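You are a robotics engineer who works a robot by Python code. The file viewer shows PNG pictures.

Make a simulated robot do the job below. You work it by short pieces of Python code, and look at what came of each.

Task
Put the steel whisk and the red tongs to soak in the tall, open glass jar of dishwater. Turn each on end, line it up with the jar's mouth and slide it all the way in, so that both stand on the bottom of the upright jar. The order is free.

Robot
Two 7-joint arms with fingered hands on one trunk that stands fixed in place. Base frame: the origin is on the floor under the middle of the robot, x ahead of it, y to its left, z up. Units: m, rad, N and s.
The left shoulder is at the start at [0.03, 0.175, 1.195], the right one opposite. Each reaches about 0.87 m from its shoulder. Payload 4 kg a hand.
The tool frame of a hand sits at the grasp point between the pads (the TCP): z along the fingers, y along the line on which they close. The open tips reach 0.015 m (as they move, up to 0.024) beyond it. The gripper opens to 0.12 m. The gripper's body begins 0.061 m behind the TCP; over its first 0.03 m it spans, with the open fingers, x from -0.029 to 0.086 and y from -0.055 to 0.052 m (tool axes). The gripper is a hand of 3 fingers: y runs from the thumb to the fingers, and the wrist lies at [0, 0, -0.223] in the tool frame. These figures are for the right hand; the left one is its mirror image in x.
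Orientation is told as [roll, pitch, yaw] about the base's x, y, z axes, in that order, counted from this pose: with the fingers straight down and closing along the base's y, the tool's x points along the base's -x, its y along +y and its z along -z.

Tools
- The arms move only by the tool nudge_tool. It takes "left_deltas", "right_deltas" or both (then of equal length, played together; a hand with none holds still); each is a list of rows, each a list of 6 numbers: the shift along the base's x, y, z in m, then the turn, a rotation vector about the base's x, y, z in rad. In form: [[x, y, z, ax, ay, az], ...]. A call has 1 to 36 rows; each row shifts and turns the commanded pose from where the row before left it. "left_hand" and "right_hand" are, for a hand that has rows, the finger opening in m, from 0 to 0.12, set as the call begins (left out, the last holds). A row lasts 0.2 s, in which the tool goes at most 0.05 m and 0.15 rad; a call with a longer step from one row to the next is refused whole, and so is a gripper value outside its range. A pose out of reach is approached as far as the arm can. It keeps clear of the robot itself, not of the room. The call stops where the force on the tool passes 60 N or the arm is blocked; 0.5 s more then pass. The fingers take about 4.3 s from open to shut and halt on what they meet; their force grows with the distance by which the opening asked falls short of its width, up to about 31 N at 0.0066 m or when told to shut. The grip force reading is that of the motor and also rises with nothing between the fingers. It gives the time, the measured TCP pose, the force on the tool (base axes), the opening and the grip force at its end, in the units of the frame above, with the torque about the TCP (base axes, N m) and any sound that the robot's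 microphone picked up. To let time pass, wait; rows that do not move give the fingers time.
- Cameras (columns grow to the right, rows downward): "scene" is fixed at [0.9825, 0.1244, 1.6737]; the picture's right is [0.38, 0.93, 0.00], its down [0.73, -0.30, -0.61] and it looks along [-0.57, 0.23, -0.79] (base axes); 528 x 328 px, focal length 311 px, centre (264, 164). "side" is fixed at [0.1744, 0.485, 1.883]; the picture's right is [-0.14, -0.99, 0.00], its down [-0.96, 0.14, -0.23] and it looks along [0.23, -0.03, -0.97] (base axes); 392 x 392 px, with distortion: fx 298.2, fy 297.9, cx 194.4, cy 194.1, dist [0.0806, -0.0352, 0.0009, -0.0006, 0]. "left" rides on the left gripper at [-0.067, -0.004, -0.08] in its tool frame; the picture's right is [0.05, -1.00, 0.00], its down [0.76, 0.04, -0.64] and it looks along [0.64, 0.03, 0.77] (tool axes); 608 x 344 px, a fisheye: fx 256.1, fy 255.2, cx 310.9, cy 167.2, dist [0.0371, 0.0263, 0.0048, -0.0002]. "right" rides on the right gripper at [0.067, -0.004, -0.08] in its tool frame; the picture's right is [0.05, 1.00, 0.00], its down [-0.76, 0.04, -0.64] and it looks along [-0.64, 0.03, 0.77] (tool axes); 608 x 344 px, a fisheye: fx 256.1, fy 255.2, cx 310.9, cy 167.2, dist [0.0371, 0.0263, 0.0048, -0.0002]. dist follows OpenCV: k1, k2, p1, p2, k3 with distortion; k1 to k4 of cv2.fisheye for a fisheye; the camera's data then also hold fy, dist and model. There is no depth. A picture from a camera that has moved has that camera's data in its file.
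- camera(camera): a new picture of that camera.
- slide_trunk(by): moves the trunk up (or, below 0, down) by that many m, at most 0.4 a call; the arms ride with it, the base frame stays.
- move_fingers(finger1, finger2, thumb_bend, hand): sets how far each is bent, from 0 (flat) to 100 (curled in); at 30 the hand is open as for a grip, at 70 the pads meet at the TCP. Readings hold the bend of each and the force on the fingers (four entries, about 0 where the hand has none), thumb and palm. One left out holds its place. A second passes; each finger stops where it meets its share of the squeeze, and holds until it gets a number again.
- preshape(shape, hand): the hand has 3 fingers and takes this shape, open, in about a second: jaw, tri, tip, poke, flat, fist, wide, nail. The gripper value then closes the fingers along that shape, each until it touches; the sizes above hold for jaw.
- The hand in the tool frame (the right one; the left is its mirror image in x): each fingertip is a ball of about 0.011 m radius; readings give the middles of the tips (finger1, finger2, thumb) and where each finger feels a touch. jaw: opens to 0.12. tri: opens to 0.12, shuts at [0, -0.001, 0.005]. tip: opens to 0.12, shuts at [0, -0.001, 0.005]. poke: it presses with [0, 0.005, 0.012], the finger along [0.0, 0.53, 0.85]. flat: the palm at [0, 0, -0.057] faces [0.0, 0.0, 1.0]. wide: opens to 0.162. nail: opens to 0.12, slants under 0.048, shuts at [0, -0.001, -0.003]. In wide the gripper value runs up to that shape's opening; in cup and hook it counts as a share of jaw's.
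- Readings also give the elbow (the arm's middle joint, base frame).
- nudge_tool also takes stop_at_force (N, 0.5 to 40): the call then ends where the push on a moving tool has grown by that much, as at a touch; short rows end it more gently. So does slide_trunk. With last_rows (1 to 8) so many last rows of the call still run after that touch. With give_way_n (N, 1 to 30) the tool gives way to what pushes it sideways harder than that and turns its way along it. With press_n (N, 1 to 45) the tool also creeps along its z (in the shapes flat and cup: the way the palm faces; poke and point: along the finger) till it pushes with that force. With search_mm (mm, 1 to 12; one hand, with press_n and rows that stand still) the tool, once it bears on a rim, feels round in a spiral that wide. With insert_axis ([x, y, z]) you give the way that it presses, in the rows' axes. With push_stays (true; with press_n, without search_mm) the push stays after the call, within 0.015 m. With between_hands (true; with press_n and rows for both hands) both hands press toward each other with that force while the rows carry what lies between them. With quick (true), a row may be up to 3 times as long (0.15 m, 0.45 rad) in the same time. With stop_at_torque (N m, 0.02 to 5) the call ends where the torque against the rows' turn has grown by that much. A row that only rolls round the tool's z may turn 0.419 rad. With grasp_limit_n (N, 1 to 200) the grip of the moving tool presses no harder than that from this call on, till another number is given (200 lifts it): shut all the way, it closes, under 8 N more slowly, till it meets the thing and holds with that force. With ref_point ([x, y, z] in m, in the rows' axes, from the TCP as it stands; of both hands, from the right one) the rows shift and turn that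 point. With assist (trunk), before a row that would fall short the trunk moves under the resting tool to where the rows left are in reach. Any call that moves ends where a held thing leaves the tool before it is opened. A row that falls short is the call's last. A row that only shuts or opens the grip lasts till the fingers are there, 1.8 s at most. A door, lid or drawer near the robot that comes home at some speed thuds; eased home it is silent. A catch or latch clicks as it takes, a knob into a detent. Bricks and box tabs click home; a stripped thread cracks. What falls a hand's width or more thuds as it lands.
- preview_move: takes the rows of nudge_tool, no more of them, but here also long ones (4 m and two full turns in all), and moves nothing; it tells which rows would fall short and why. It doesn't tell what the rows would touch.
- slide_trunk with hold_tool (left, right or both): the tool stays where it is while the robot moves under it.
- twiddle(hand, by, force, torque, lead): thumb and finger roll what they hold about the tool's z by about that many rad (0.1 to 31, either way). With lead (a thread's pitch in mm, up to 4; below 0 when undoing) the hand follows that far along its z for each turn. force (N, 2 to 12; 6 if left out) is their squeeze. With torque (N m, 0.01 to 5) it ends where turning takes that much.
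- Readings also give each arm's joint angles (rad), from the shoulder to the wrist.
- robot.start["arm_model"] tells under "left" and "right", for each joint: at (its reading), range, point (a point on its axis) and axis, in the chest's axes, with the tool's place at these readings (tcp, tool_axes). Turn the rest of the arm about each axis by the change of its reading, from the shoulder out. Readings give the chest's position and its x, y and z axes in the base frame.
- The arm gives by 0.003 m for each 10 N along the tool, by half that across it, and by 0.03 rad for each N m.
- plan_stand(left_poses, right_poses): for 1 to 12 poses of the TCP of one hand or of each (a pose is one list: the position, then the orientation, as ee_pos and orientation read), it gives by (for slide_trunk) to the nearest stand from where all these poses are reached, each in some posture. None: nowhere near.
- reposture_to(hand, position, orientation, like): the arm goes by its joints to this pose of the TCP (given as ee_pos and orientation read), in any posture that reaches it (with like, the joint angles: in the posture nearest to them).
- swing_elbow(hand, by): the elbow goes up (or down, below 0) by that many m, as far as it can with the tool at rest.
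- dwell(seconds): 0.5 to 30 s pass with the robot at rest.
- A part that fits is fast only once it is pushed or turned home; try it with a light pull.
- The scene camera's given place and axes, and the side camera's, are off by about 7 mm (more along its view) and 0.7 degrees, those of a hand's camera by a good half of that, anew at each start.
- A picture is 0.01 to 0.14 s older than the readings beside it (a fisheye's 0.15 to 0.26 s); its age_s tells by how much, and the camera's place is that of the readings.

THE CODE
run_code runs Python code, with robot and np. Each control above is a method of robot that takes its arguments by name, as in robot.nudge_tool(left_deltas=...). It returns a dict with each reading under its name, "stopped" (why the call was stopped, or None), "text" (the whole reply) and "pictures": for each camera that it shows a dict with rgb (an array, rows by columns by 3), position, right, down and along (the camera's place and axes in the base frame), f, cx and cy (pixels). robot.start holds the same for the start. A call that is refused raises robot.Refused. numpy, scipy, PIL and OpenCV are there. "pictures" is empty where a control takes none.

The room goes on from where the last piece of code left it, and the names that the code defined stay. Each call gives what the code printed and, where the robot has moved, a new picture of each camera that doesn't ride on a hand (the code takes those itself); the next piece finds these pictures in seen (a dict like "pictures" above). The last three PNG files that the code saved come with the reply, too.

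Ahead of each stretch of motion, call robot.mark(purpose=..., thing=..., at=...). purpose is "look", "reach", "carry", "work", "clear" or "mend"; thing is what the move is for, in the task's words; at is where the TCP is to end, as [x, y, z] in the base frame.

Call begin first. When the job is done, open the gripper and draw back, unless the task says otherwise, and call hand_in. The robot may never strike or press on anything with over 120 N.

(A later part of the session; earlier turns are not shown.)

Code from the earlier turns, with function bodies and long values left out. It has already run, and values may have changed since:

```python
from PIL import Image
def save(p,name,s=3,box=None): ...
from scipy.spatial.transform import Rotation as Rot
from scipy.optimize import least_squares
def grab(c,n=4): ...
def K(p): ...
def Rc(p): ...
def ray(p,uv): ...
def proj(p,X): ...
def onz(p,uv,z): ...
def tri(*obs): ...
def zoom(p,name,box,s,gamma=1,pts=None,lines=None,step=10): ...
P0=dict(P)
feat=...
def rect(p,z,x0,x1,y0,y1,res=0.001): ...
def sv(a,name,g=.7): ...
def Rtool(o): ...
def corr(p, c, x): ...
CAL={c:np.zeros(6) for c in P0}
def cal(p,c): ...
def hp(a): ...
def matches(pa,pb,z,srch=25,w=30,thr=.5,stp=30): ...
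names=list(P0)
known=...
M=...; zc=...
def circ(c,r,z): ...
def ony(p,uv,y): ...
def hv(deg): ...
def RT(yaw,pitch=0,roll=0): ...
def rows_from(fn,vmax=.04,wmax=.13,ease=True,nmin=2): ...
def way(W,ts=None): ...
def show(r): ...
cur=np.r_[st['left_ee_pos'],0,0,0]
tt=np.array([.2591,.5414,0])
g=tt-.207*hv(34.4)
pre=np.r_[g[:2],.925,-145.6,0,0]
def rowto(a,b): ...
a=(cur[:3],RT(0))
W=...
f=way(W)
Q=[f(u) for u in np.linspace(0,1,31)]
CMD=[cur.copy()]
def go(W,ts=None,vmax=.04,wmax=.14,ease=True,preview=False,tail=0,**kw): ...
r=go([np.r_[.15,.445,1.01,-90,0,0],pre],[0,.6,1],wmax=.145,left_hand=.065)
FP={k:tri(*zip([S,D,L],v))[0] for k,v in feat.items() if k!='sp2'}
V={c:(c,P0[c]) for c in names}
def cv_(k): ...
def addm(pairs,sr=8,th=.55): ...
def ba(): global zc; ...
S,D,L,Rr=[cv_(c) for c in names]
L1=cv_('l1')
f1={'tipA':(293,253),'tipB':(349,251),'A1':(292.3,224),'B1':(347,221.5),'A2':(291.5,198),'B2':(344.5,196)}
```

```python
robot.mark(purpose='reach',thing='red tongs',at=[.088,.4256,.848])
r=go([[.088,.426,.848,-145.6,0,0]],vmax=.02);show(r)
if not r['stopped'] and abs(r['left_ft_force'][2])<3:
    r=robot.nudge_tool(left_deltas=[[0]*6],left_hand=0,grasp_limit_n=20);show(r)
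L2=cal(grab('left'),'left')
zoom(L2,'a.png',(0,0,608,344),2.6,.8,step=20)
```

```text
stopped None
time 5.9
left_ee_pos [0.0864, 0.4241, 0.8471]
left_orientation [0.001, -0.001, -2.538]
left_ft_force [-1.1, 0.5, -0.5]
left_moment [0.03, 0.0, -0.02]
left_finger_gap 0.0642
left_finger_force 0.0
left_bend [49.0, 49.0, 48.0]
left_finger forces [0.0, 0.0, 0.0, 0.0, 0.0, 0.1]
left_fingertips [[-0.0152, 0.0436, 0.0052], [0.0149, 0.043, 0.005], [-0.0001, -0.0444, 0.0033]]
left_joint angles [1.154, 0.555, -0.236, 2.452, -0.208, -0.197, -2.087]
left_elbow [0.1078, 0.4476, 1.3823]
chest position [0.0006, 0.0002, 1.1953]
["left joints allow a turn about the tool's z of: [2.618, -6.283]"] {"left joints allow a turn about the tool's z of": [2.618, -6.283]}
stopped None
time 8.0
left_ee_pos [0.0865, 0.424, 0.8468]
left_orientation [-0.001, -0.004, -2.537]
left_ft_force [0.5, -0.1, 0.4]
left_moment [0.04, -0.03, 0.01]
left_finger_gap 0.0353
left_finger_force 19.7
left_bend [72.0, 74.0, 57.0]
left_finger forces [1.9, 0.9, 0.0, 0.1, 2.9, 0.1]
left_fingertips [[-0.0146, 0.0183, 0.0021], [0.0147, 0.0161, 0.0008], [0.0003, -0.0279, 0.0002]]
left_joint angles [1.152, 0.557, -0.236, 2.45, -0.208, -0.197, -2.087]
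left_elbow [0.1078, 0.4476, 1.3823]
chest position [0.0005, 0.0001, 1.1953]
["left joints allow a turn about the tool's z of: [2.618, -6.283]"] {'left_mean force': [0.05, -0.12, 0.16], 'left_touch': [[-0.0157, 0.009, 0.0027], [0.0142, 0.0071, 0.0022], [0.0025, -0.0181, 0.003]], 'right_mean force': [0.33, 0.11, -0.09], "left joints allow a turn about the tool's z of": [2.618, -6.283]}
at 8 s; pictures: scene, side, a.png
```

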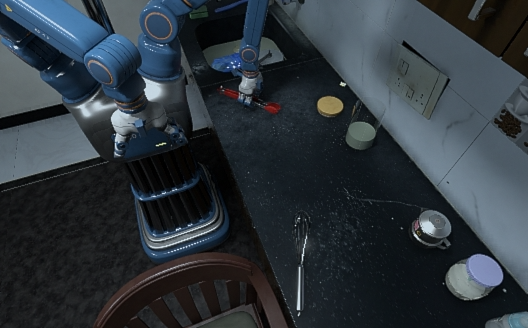

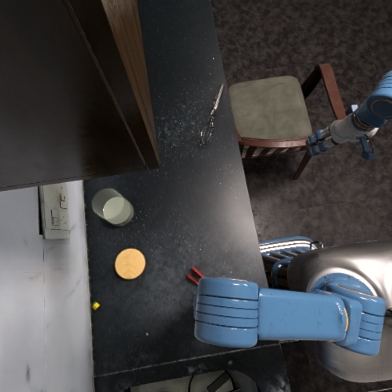

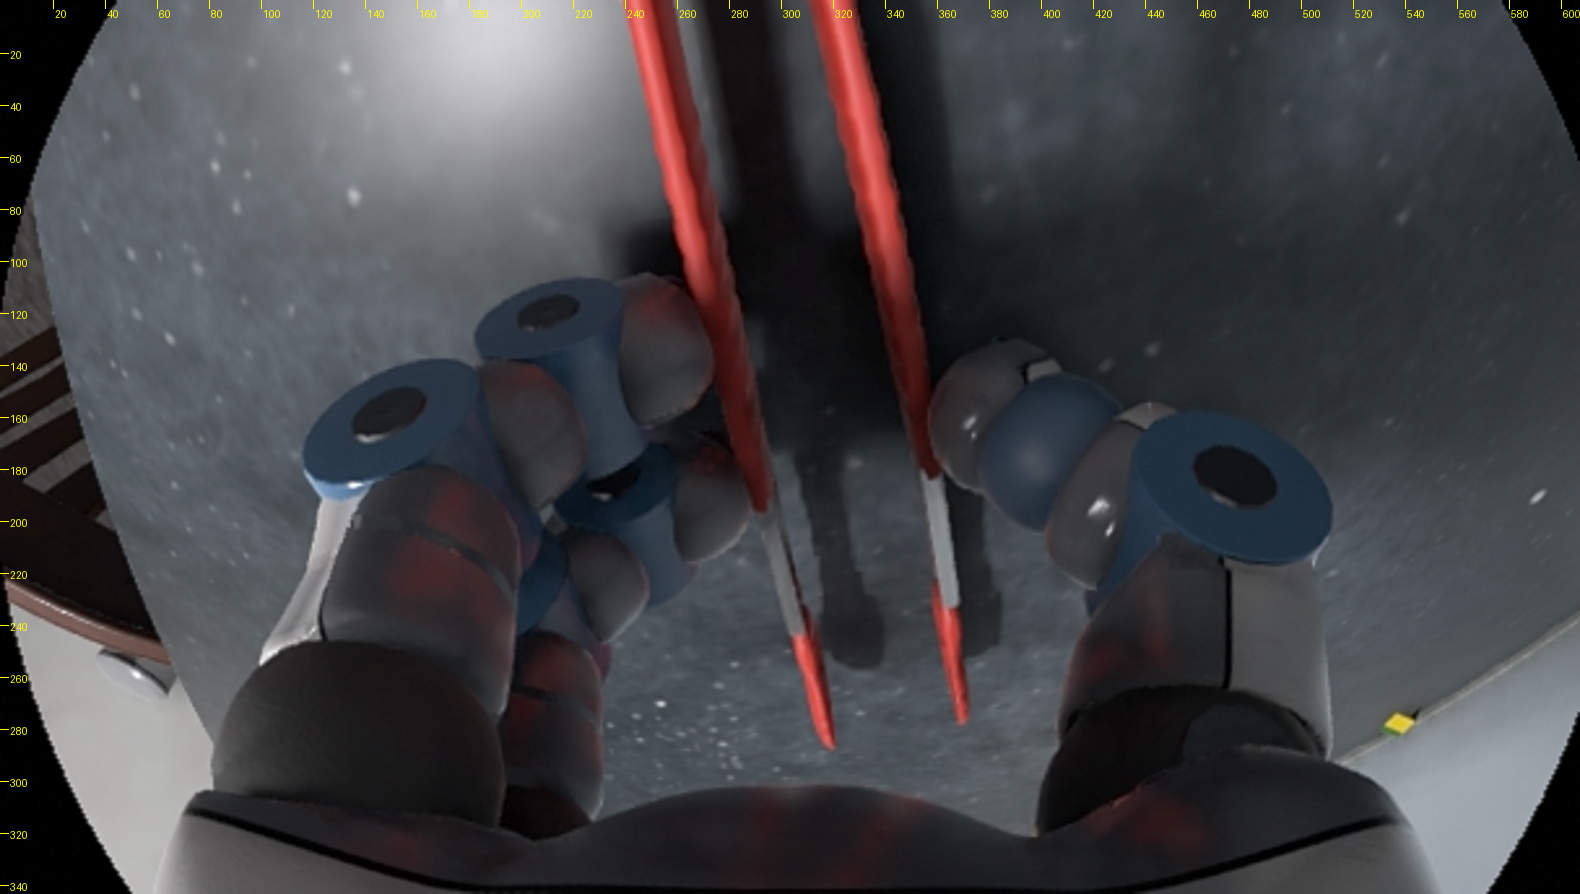

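```python
S2=cal(grab('scene'),'scene');D2=cal(grab('side'),'side');L2=cal(grab('left'),'left')
zoom(S2,'a.png',(205,55,305,135),12,.7);zoom(D2,'b.png',(165,245,245,325),10,.7);zoom(L2,'c.png',(220,80,440,310),5,.8)
rr=robot.camera(camera='left');print(rr['text'])
```

```text
taken
at 8 s; pictures: a.png, b.png, c.png
```

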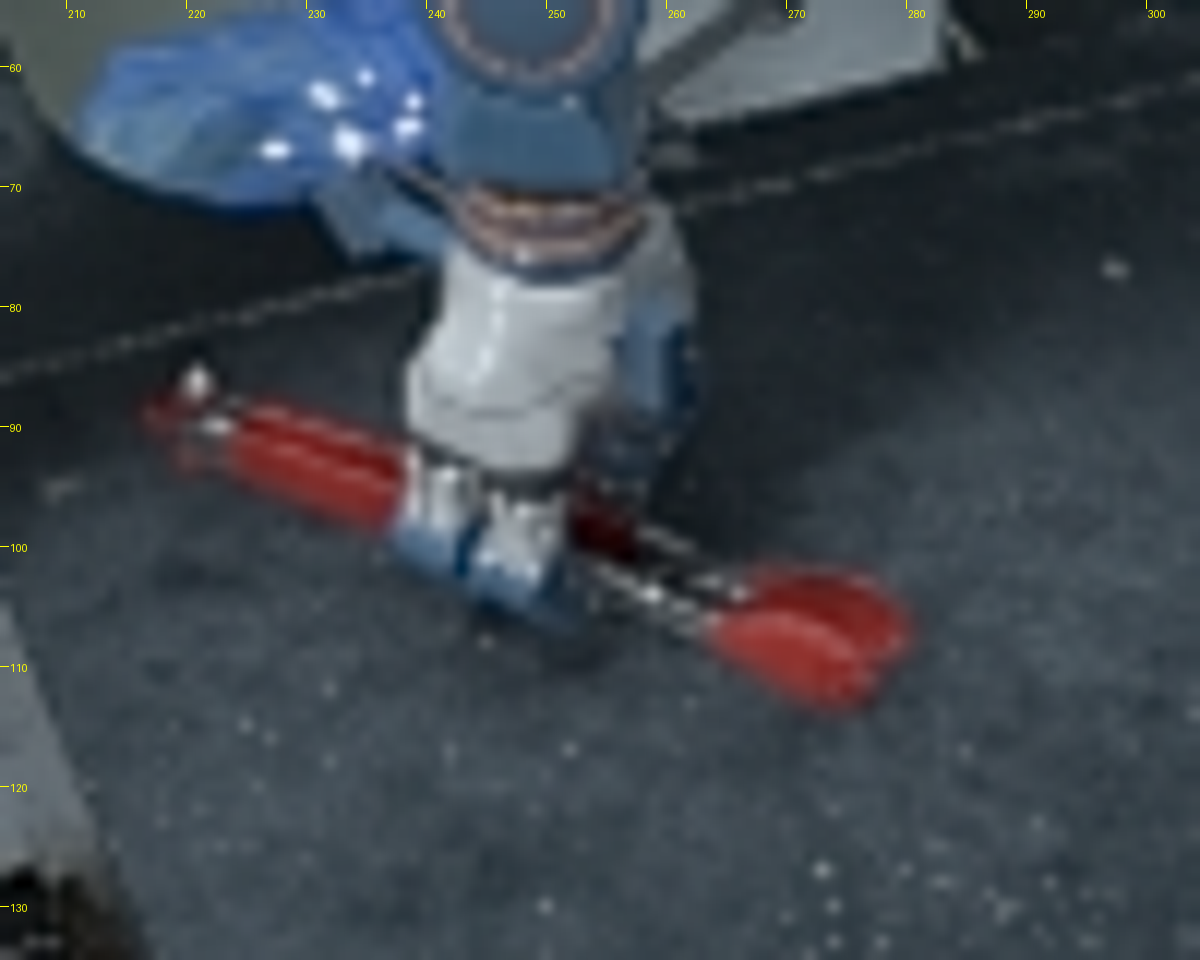

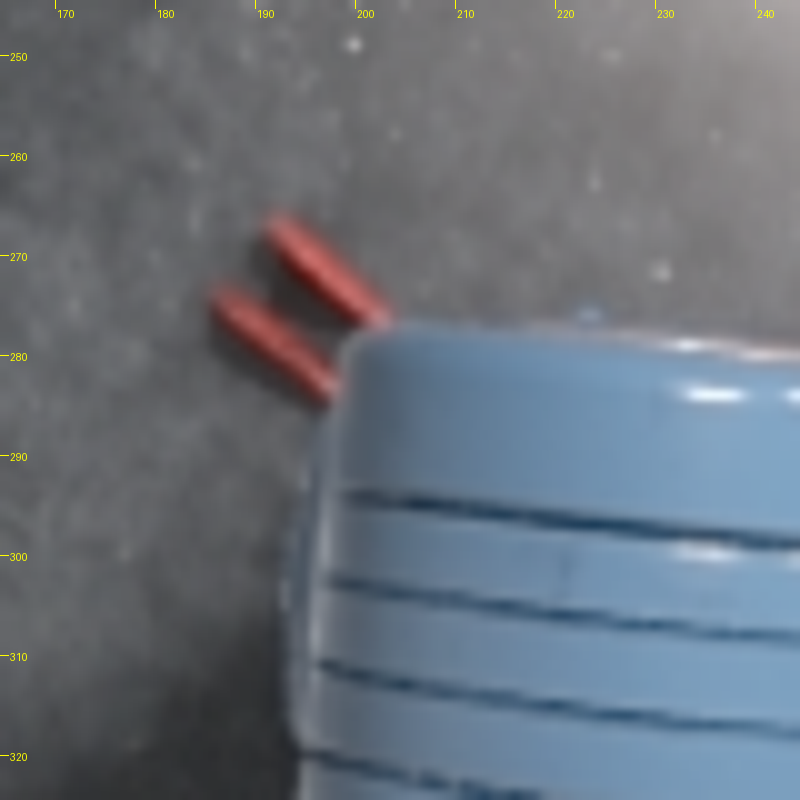

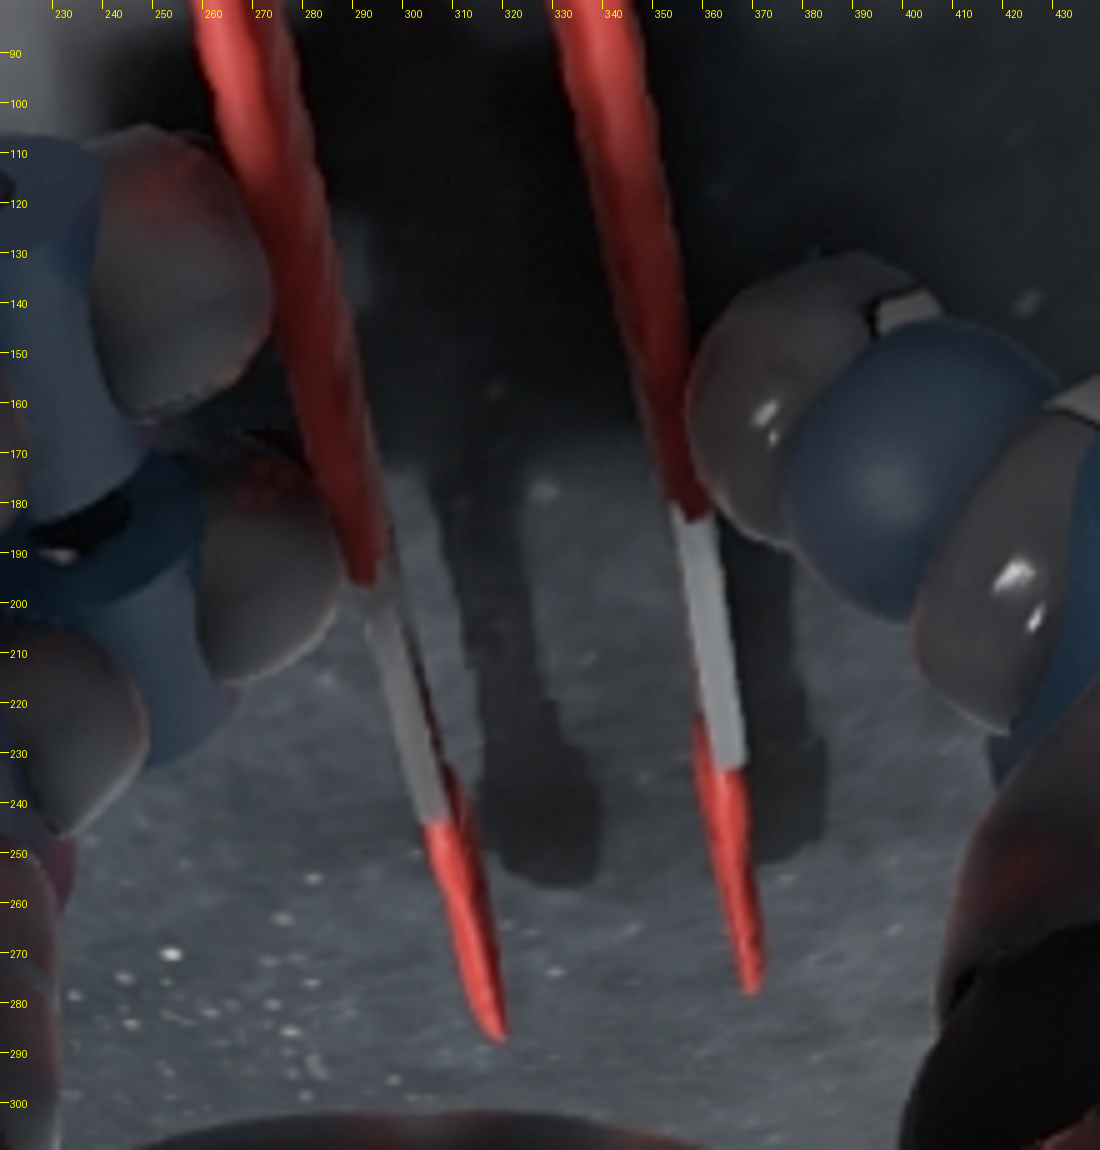

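```python
def totool(r,X): return Rtool(r['left_orientation']).T@(np.array(X)-r['left_ee_pos'])
ob={'tipA':[(S2,(277,111.5)),(D2,(191.3,266.3)),(L2,(319.5,287.5))],
'tipB':[(S2,(280.3,107.3)),(D2,(185.7,273.7)),(L2,(370,278))],
'A1':[(S2,(263.8,107)),(L2,(309,239))],'B1':[(S2,(266.6,103.6)),(L2,(362,229))],
'A2':[(S2,(253.5,102.5)),(L2,(293,191))],'B2':[(S2,(257.5,99.8)),(L2,(356,178))]}
for k,v in ob.items():
    X,e=tri(*v);print(k,X,e,totool(r,X))
for z in (.835,.845,.86): X=onz(S2,(220,89),z);print(X,totool(r,X))
ims=[zoom(cv_('scene1'),None,(205,65,315,135),10,.6),zoom(S2,None,(205,65,315,135),10,.6)]
Image.fromarray(np.vstack([np.array(i) for i in ims])).save('a.png')
print(r['text'])
```

```text
tipA [0.1845 0.4945 0.8469] [0.0019, 0.0019, 0.0015] [ 0.1207 -0.0023 -0.0006]
tipB [0.1618 0.5192 0.8425] [0.0035, 0.0015, 0.0047] [ 0.1161 -0.0355  0.0039]
A1 [0.1398 0.4576 0.8421] [0.0004, 0.0004] [0.063  0.0027 0.0044]
B1 [0.1198 0.4789 0.8381] [0.0028, 0.0028] [ 0.0586 -0.0263  0.0085]
A2 [0.1053 0.4281 0.8464] [0.0008, 0.0008] [0.0178 0.0073 0.0003]
B2 [0.089  0.4512 0.8398] [0.0012, 0.0012] [ 0.0176 -0.021   0.007 ]
[-0.0342  0.3312  0.835 ] [-0.152   0.0077  0.0124]
[-0.0222  0.3288  0.845 ] [-0.1435  0.0166  0.0024]
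[-0.0041  0.3252  0.86  ] [-0.1308  0.0298 -0.0127]
time: 8.0
left_ee_pos: [0.0865, 0.424, 0.8468]
left_orientation: [-0.001, -0.004, -2.537]
left_ft_force: [0.5, -0.1, 0.4]
left_mean force: [0.05, -0.12, 0.16]
left_moment: [0.04, -0.03, 0.01]
left_finger_gap: 0.0353
left_finger_force: 19.7
left_shape: jaw
left_bend: [72.0, 74.0, 57.0]
left_finger forces: [1.9, 0.9, 0.0, 0.1, 2.9, 0.1]
left_fingertips: [[-0.0146, 0.0183, 0.0021], [0.0147, 0.0161, 0.0008], [0.0003, -0.0279, 0.0002]]
left_touch: [[-0.0157, 0.009, 0.0027], [0.0142, 0.0071, 0.0022], [0.0025, -0.0181, 0.003]]
left_joint angles: [1.152, 0.557, -0.236, 2.45, -0.208, -0.197, -2.087]
left_elbow: [0.1078, 0.4476, 1.3823]
right_ee_pos: [0.4452, 0.0516, 1.1257]
right_orientation: [-0.001, -0.001, 0.0]
right_ft_force: [-0.7, 0.5, 0.1]
right_mean force: [0.33, 0.11, -0.09]
right_moment: [-0.03, 0.0, 0.01]
right_finger_gap: 0.1199
right_finger_force: 0.1
right_shape: jaw
right_bend: [30.0, 30.0, 30.0]
right_finger forces: [0.1, 0.0, 0.0, 0.0, 0.0, 0.0]
right_fingertips: [[0.015, 0.0703, 0.0045], [-0.0149, 0.0704, 0.0046], [-0.0003, -0.0726, 0.0028]]
right_joint angles: [-0.52, 0.672, 0.072, 1.606, -0.379, 1.094, -0.777]
right_elbow: [0.2324, -0.1426, 1.4592]
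left joints allow a turn about the tool's z of: [2.618, -6.283]
trunk travel left (down, up): [-0.257, 0.283]
chest position: [0.0005, 0.0001, 1.1953]
chest axes: [[1.0, 0.0, -0.0003], [0.0, 1.0, -0.0001], [0.0003, 0.0001, 1.0]]
at 8 s; pictures: a.png
```

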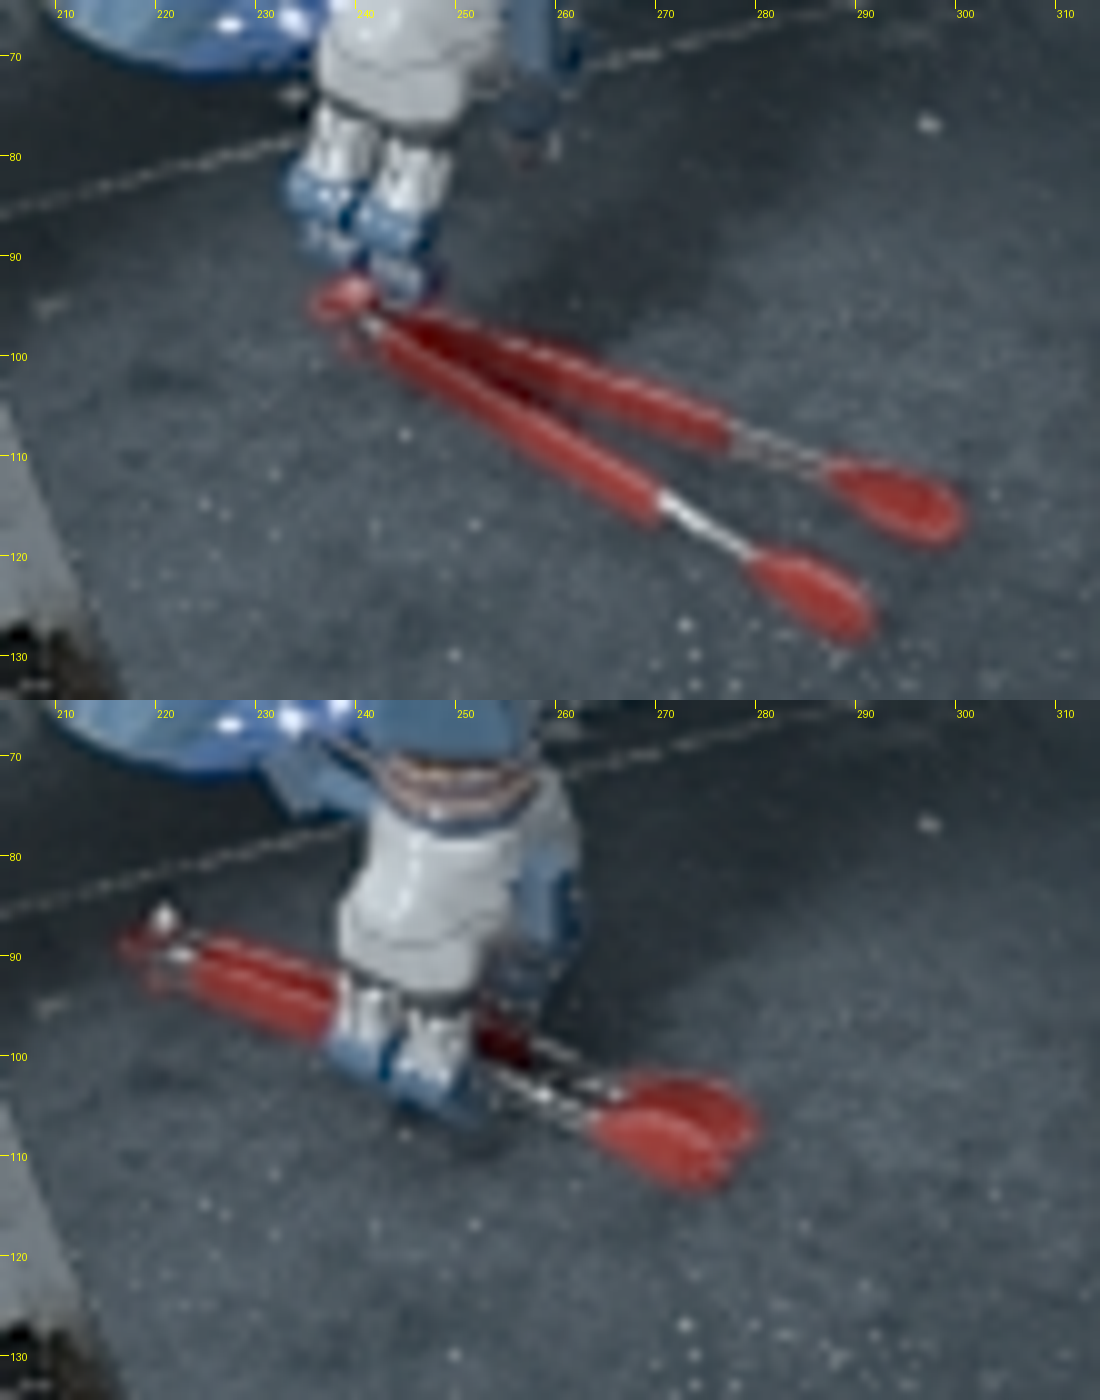

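```python
p=np.array([.088,.426,0])+.10*hv(34.6)
robot.mark(purpose='mend',thing='red tongs',at=[float(p[0]),float(p[1]),.848])
m_=np.array([.088,.426,0])+.05*hv(34.6)
r=go([[m_[0],m_[1],.855,-145.6,0,0],[p[0],p[1],.8485,-145.6,0,0]],vmax=.02);show(r)
r=robot.nudge_tool(left_deltas=[[0]*6],left_hand=.068);show(r)
L3=cal(grab('left'),'left')
zoom(L3,'a.png',(0,0,608,344),2.6,.8,step=20)
```

```text
stopped None
time 9.8
left_ee_pos [0.1671, 0.4818, 0.8513]
left_orientation [-0.001, -0.006, -2.534]
left_ft_force [-4.4, -0.9, 7.0]
left_moment [0.03, 0.06, 0.07]
left_finger_gap 0.0209
left_finger_force 20.5
left_bend [79.0, 79.0, 62.0]
left_finger forces [1.3, 1.6, 0.0, 0.1, 8.4, 0.1]
left_fingertips [[-0.014, 0.0072, -0.0013], [0.0149, 0.0064, -0.001], [-0.0003, -0.0178, -0.0022]]
left_joint angles [0.958, 0.581, -0.251, 2.185, -0.127, 0.073, -1.984]
left_elbow [0.1455, 0.4312, 1.3752]
chest position [0.0005, -0.0001, 1.1955]
["left joints allow a turn about the tool's z of: [2.094, -6.283]"] {'left_touch': [[-0.0199, -0.0003, 0.0092], [0.0124, -0.0001, 0.0094], [-0.0002, -0.0139, 0.0086]], "left joints allow a turn about the tool's z of": [2.094, -6.283]}
stopped None
time 11.8
left_ee_pos [0.167, 0.4822, 0.8514]
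left_orientation [-0.001, -0.006, -2.534]
left_ft_force [0.5, 0.1, -0.5]
left_moment [0.0, 0.0, 0.0]
left_finger_gap 0.0679
left_finger_force 0.0
left_bend [48.0, 47.0, 47.0]
left_finger forces [0.0, 0.0, 0.0, 0.0, 0.0, 0.0]
left_fingertips [[-0.0152, 0.0441, 0.0045], [0.0145, 0.0455, 0.005], [-0.0002, -0.0466, 0.0025]]
left_joint angles [0.958, 0.579, -0.251, 2.187, -0.129, 0.072, -1.984]
left_elbow [0.1445, 0.4318, 1.3808]
chest position [-0.0005, -0.0001, 1.1947]
["left joints allow a turn about the tool's z of: [2.094, -6.283]"] {'left_mean force': [0.04, 0.08, 0.36], 'right_mean force': [-0.06, 0.12, -0.42], "left joints allow a turn about the tool's z of": [2.094, -6.283]}
at 12 s; pictures: scene, side, a.png
```

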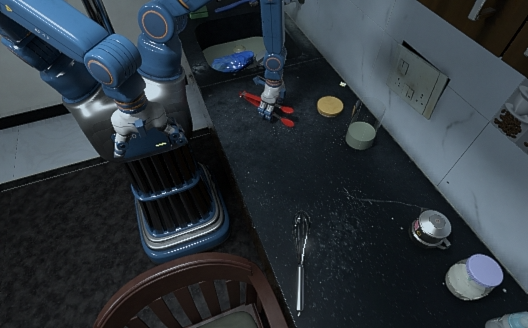

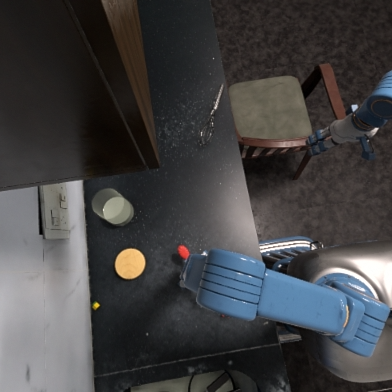

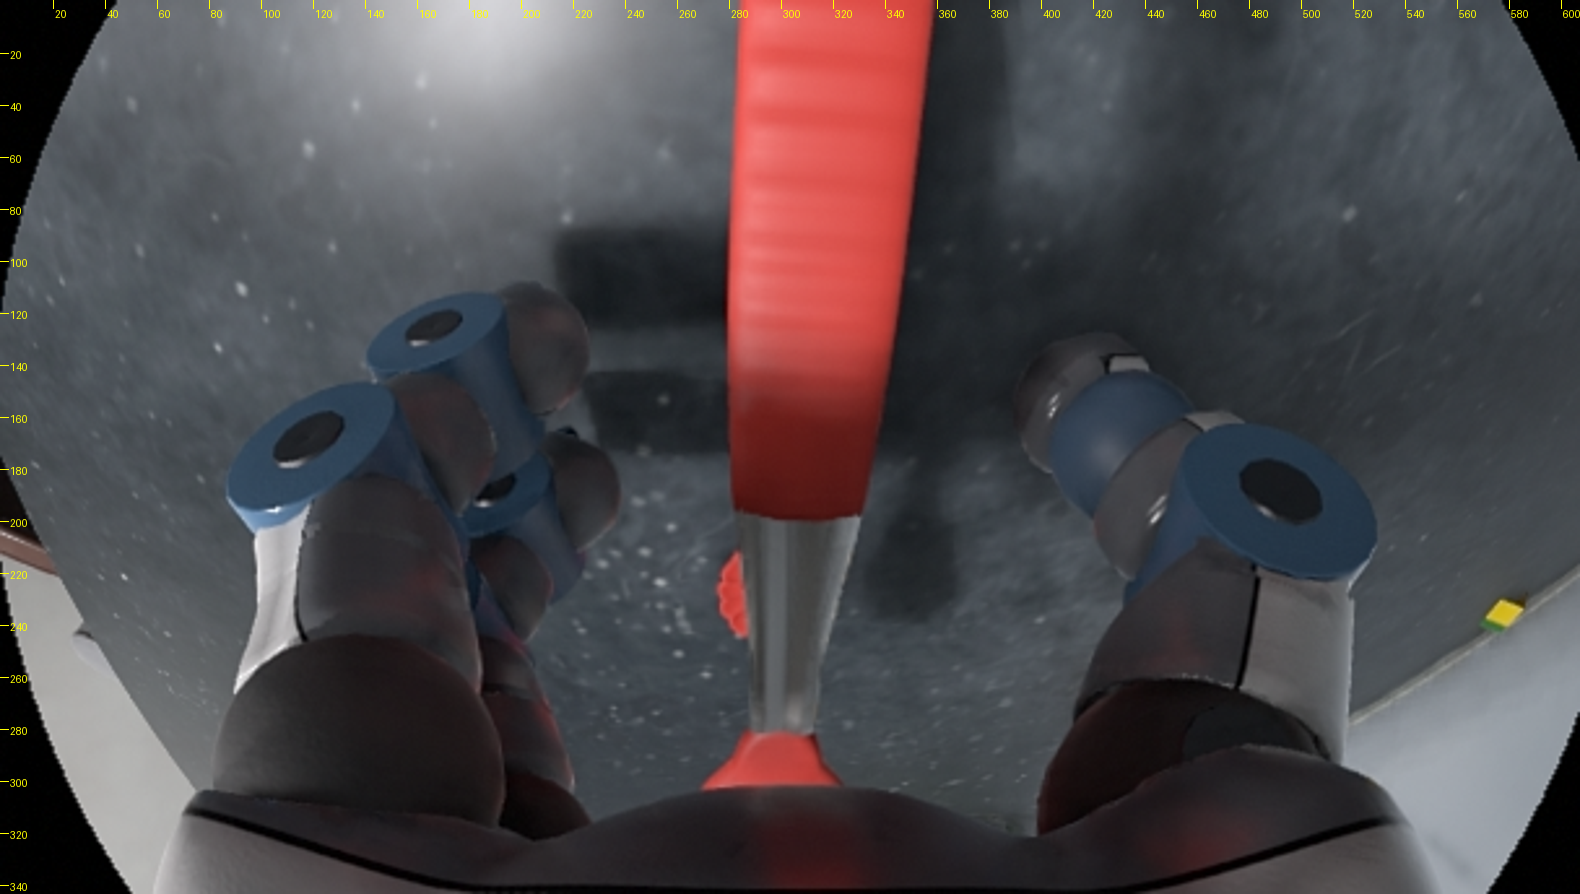

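```python
S3=cal(grab('scene',6),'scene');D3=cal(grab('side'),'side')
zoom(S3,'a.png',(225,75,315,140),14,.6);zoom(D3,'b.png',(165,230,245,310),10,.7)
zoom(L1,'c.png',(270,0,370,110),9,.7)
print(r['left_ee_pos'])
```

```text
[0.167, 0.4822, 0.8514]
at 12 s; pictures: a.png, b.png, c.png
```

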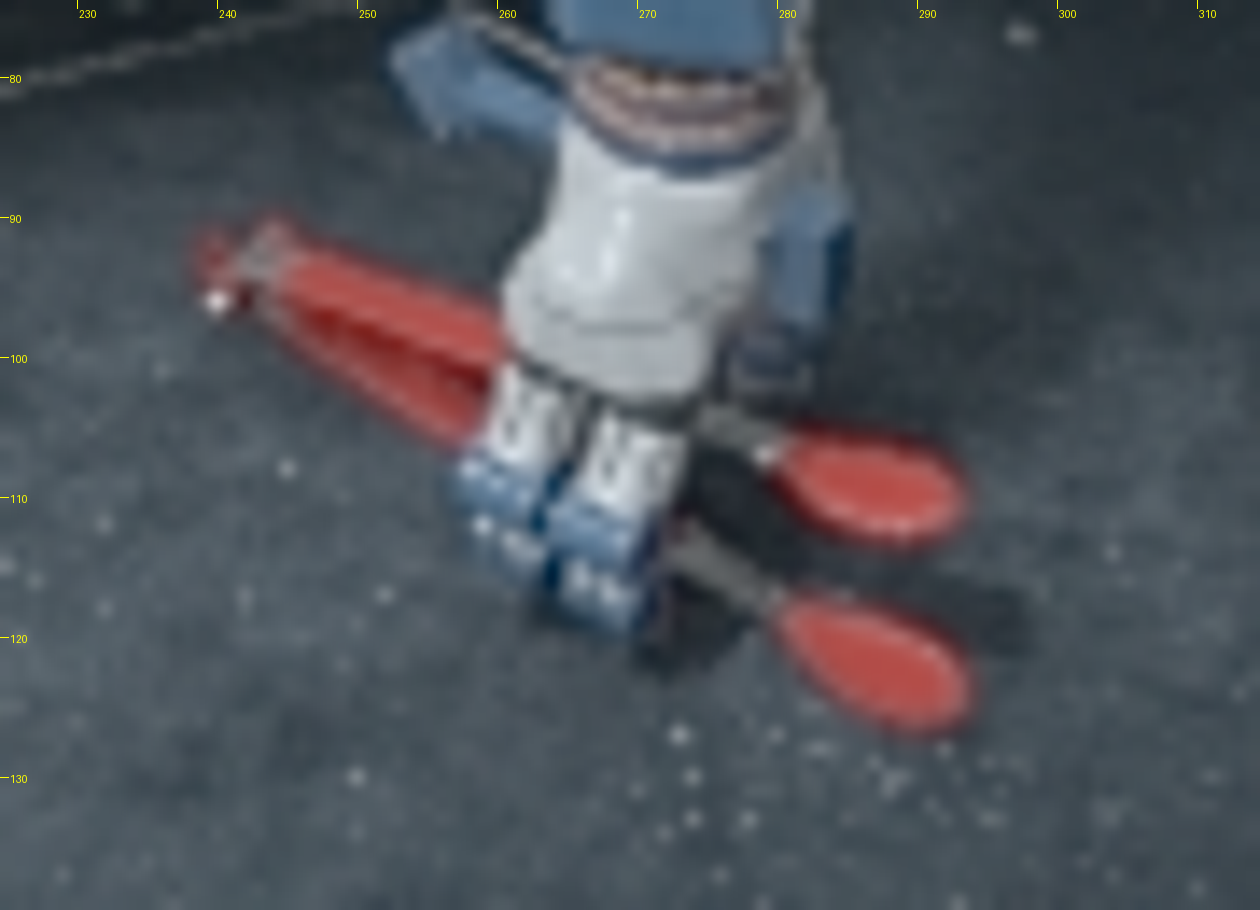

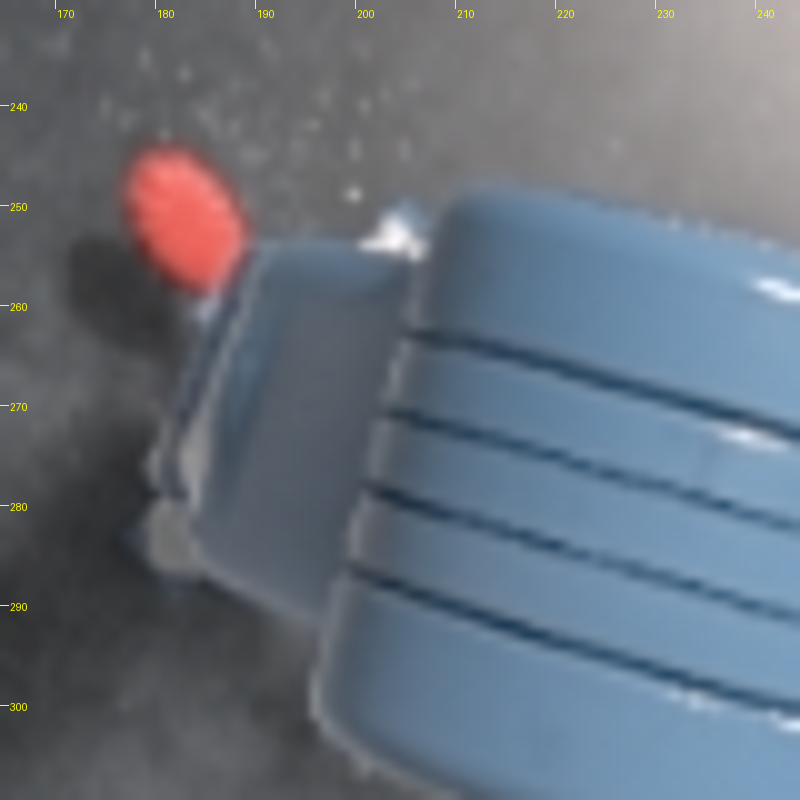

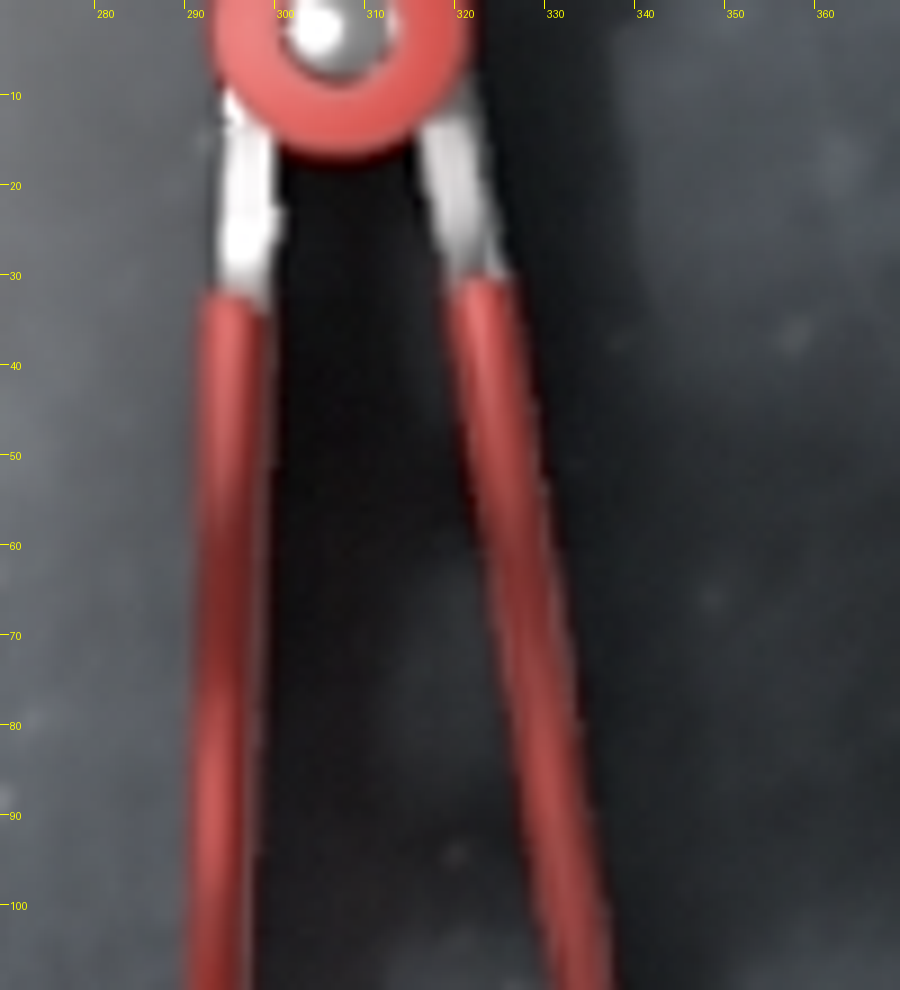

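```python
X,e=tri((S3,(293.2,110.8)),(D3,(178,245)));print('upper tip',X,e,totool(r,X))
X,e=tri((S3,(280,106.8)),(L3,(300,281)));print('upper neck',X,e,totool(r,X))
X=onz(S3,(293.2,124.8),.827);print('lower tip',X,totool(r,X))
X=onz(S3,(280,118.3),.827);print('lower neck',X,totool(r,X))
X=onz(S3,(241.8,92.6),.834);print('hinge',X,totool(r,X))
for uv in [(282,197),(331,198)]: X=onz(L3,uv,.872);print(X,totool(r,X))
for uv in [(283.5,0),(358.5,2)]: X=onz(L3,uv,.853);print(X,totool(r,X))
print('paddle width',np.linalg.norm(onz(D3,(178.4,254.6),.885)-onz(D3,(187,247.7),.885)))
for a,b in [((292,32),(299.3,32)),((299.3,32),(319.3,31)),((290.3,100),(297.7,100)),((297.7,100),(329.7,98)),((293,3),(321.5,2))]:
    A=onz(L1,a,.85);B=onz(L1,b,.85);print(np.linalg.norm(A-B),(tt-A)@hv(34.4))
```

```text
upper tip [0.2549 0.5265 0.8989] [0.0011, 0.0011] [ 0.0972  0.0138 -0.0481]
upper neck [0.2009 0.499  0.8826] [0.0016, 0.0016] [ 0.0372  0.0055 -0.0315]
lower tip [0.2563 0.5305 0.827 ] [0.101  0.0114 0.0238]
lower neck [0.2063 0.4978 0.827 ] [0.0413 0.0096 0.0241]
hinge [0.0192 0.408  0.834 ] [-0.1636 -0.0234  0.0184]
[0.1696 0.4755 0.872 ] [-0.0018  0.0069 -0.0206]
[0.1616 0.4895 0.872 ] [-0.0004 -0.0091 -0.0206]
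[0.12   0.4475 0.853 ] [-0.0584  0.0017 -0.0013]
[0.1094 0.4652 0.853 ] [-0.057  -0.0189 -0.0012]
paddle width 0.03568879870253685
0.004220166249316203 0.24395934287373167
0.011547912975826254 0.24366045610742532
0.004868136642785882 0.19949109470915502
0.02100949423666962 0.19917258681795036
0.015776296887812676 0.2607833474472037
at 12 s; pictures: none, as the robot has not moved
```

```python
def sync(r):
    o=np.degrees(r['left_orientation']);CMD[0]=np.r_[r['left_ee_pos'],o[2],o[1],o[0]]
sync(r)
g2=np.array([.2563,.5305,0])-.221*hv(27.3)
robot.mark(purpose='mend',thing='red tongs',at=[float(g2[0]),float(g2[1]),.844])
r=go([[.085,.442,.849,-151,5,0],[g2[0],g2[1],.844,-152.7,6,0]],[0,.6,1],vmax=.02,left_hand=.055);show(r)
L4=cal(grab('left'),'left');S4=cal(grab('scene'),'scene')
zoom(L4,'a.png',(0,0,608,344),2.6,.8,step=20,pts=proj(L4,[np.array(r['left_ee_pos'])+Rtool(r['left_orientation'])@[x,0,-.008-.11*x] for x in np.arange(-.04,.22,.02)]));zoom(S4,'b.png',(215,65,315,140),12,.6)
```

```text
stopped None
time 13.6
left_ee_pos [0.0645, 0.4275, 0.8421]
left_orientation [0.002, 0.116, -2.669]
left_ft_force [0.0, -1.0, 0.5]
left_moment [0.01, 0.01, -0.03]
left_finger_gap 0.0554
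left_finger_force 0.1
left_bend [52.0, 52.0, 52.0]
left_finger forces [0.0, 0.0, 0.0, 0.1, 0.0, 0.0]
left_fingertips [[-0.0147, 0.0384, 0.0043], [0.0152, 0.0382, 0.0054], [0.0006, -0.0398, 0.0031]]
left_joint angles [1.388, 0.574, -0.155, 2.485, -0.471, -0.358, -2.138]
left_elbow [0.0626, 0.4604, 1.3675]
chest position [-0.0008, -0.0002, 1.1947]
["left joints allow a turn about the tool's z of: [2.269, -6.283]"] {"left joints allow a turn about the tool's z of": [2.269, -6.283]}
at 14 s; pictures: scene, side, a.png, b.png
```

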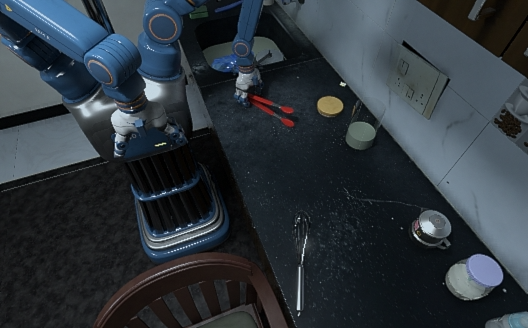

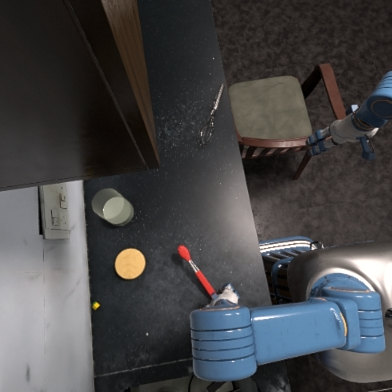

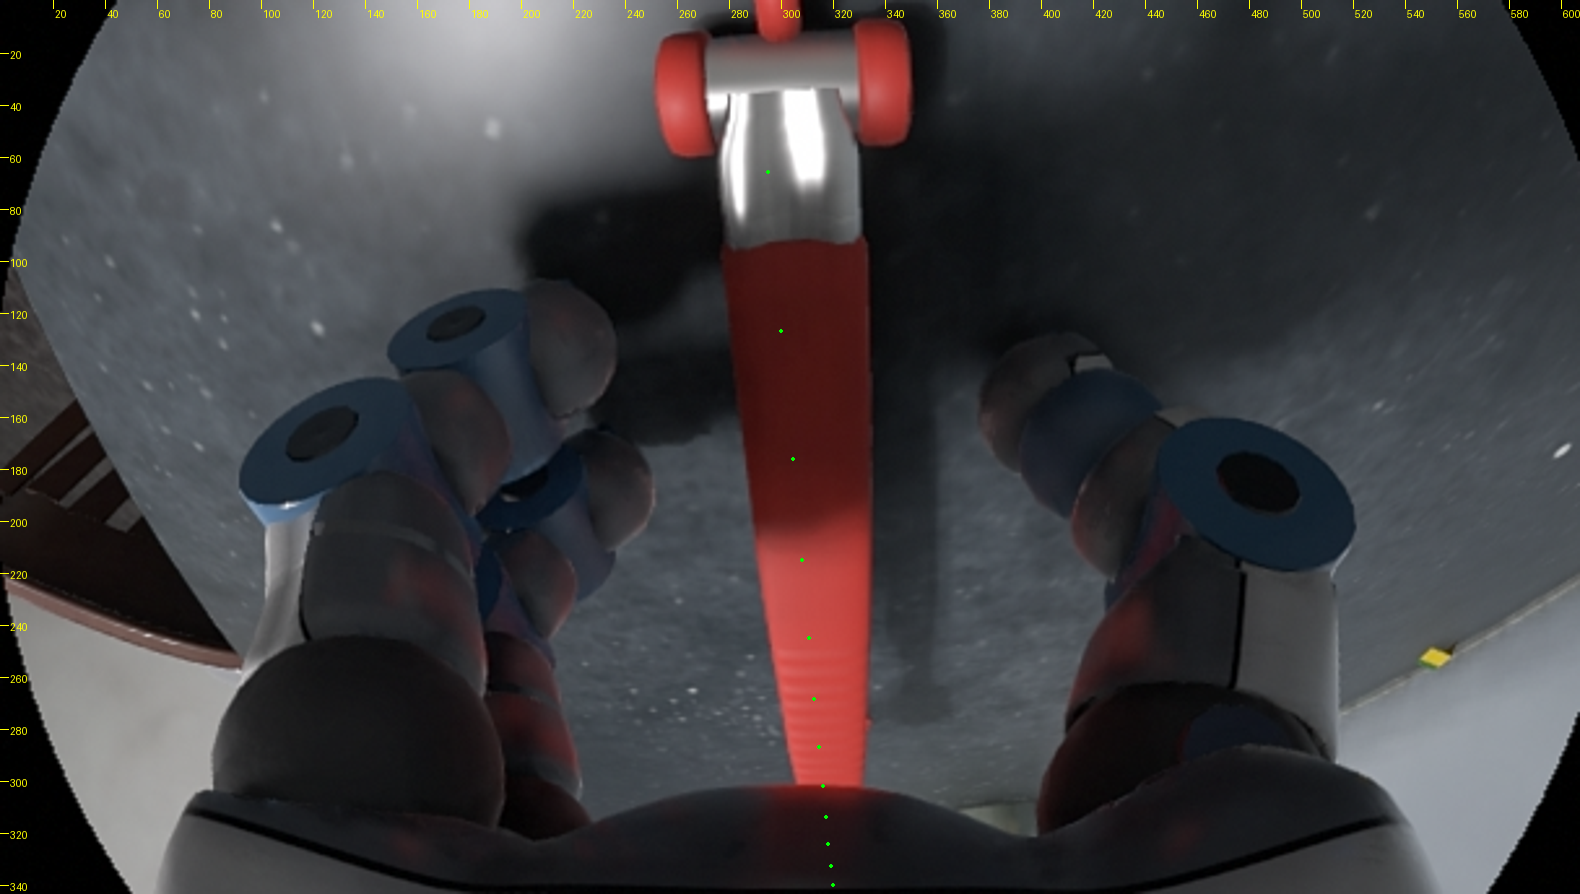

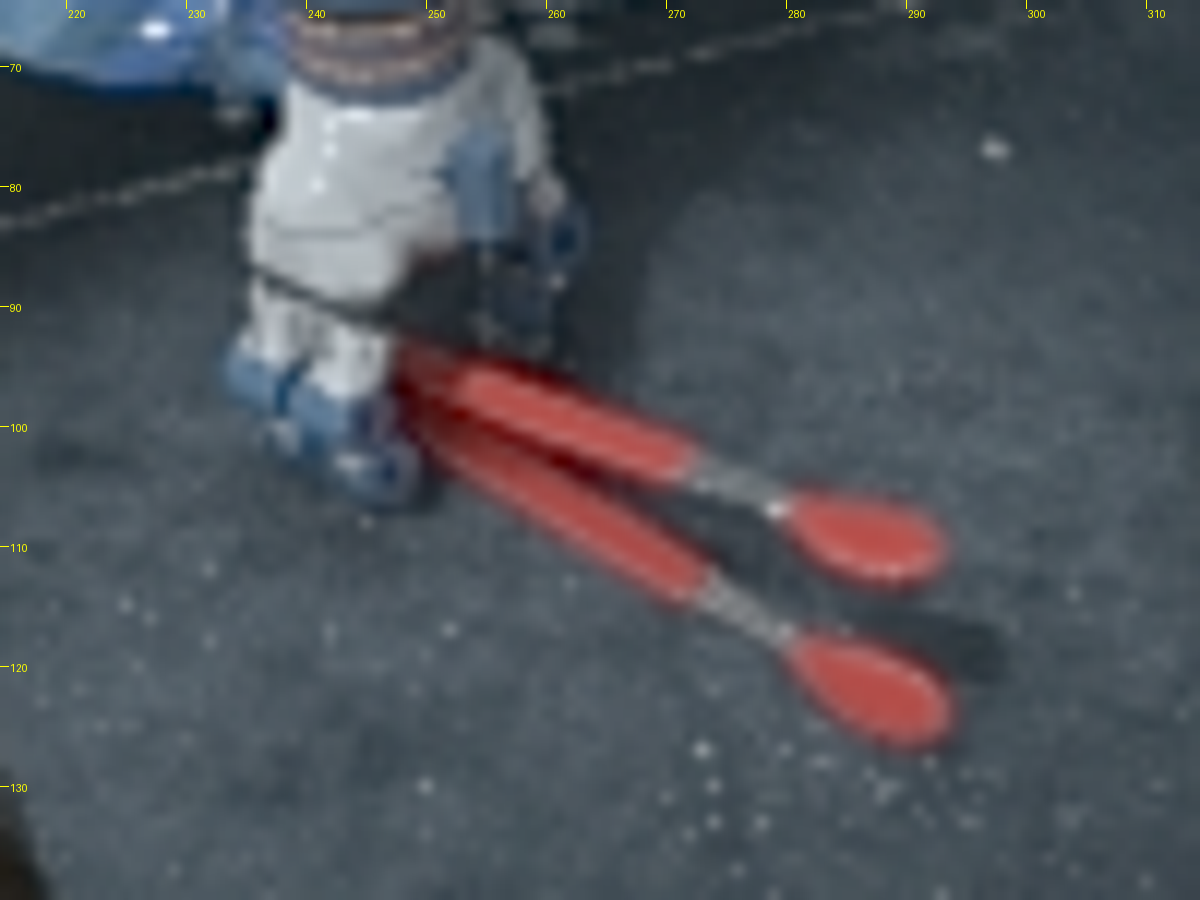

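```python
CMD[0]=CMD[0]+np.array([.0033,.0006,-.0029,-.41,.34,.06])
robot.mark(purpose='reach',thing='red tongs',at=[.060,.429,.842])
r=go([[.0585,.4295,.8418,-152.9,6.3,0]],left_hand=0,grasp_limit_n=14,tail=12);show(r)
L4=cal(grab('left'),'left');S4=cal(grab('scene'),'scene')
zoom(L4,'a.png',(0,0,608,344),2.6,.8,step=20);zoom(S4,'b.png',(215,65,315,140),12,.6)
```

```text
stopped None
time 16.5
left_ee_pos [0.0591, 0.4276, 0.8424]
left_orientation [0.002, 0.116, -2.669]
left_ft_force [-0.3, 0.1, -0.1]
left_moment [0.04, -0.02, -0.06]
left_finger_gap 0.0104
left_finger_force 14.0
left_bend [73.0, 73.0, 67.0]
left_finger forces [4.9, 4.6, 0.0, 0.1, 10.9, 0.0]
left_fingertips [[-0.0148, 0.0162, 0.0042], [0.0155, 0.0126, 0.0042], [0.0006, -0.0136, 0.0009]]
left_joint angles [1.408, 0.569, -0.154, 2.485, -0.492, -0.356, -2.136]
left_elbow [0.0584, 0.4579, 1.3701]
chest position [-0.0006, -0.0002, 1.1947]
["left joints allow a turn about the tool's z of: [2.269, -6.283]"] {'left_mean force': [0.11, 0.03, 0.06], 'left_touch': [[-0.0153, 0.0098, 0.0006], [0.0172, 0.0094, 0.0096], [-0.0015, -0.0079, 0.0019]], 'right_mean force': [-0.03, 0.01, -0.05], "left joints allow a turn about the tool's z of": [2.269, -6.283]}
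at 17 s; pictures: scene, side, a.png, b.png
```

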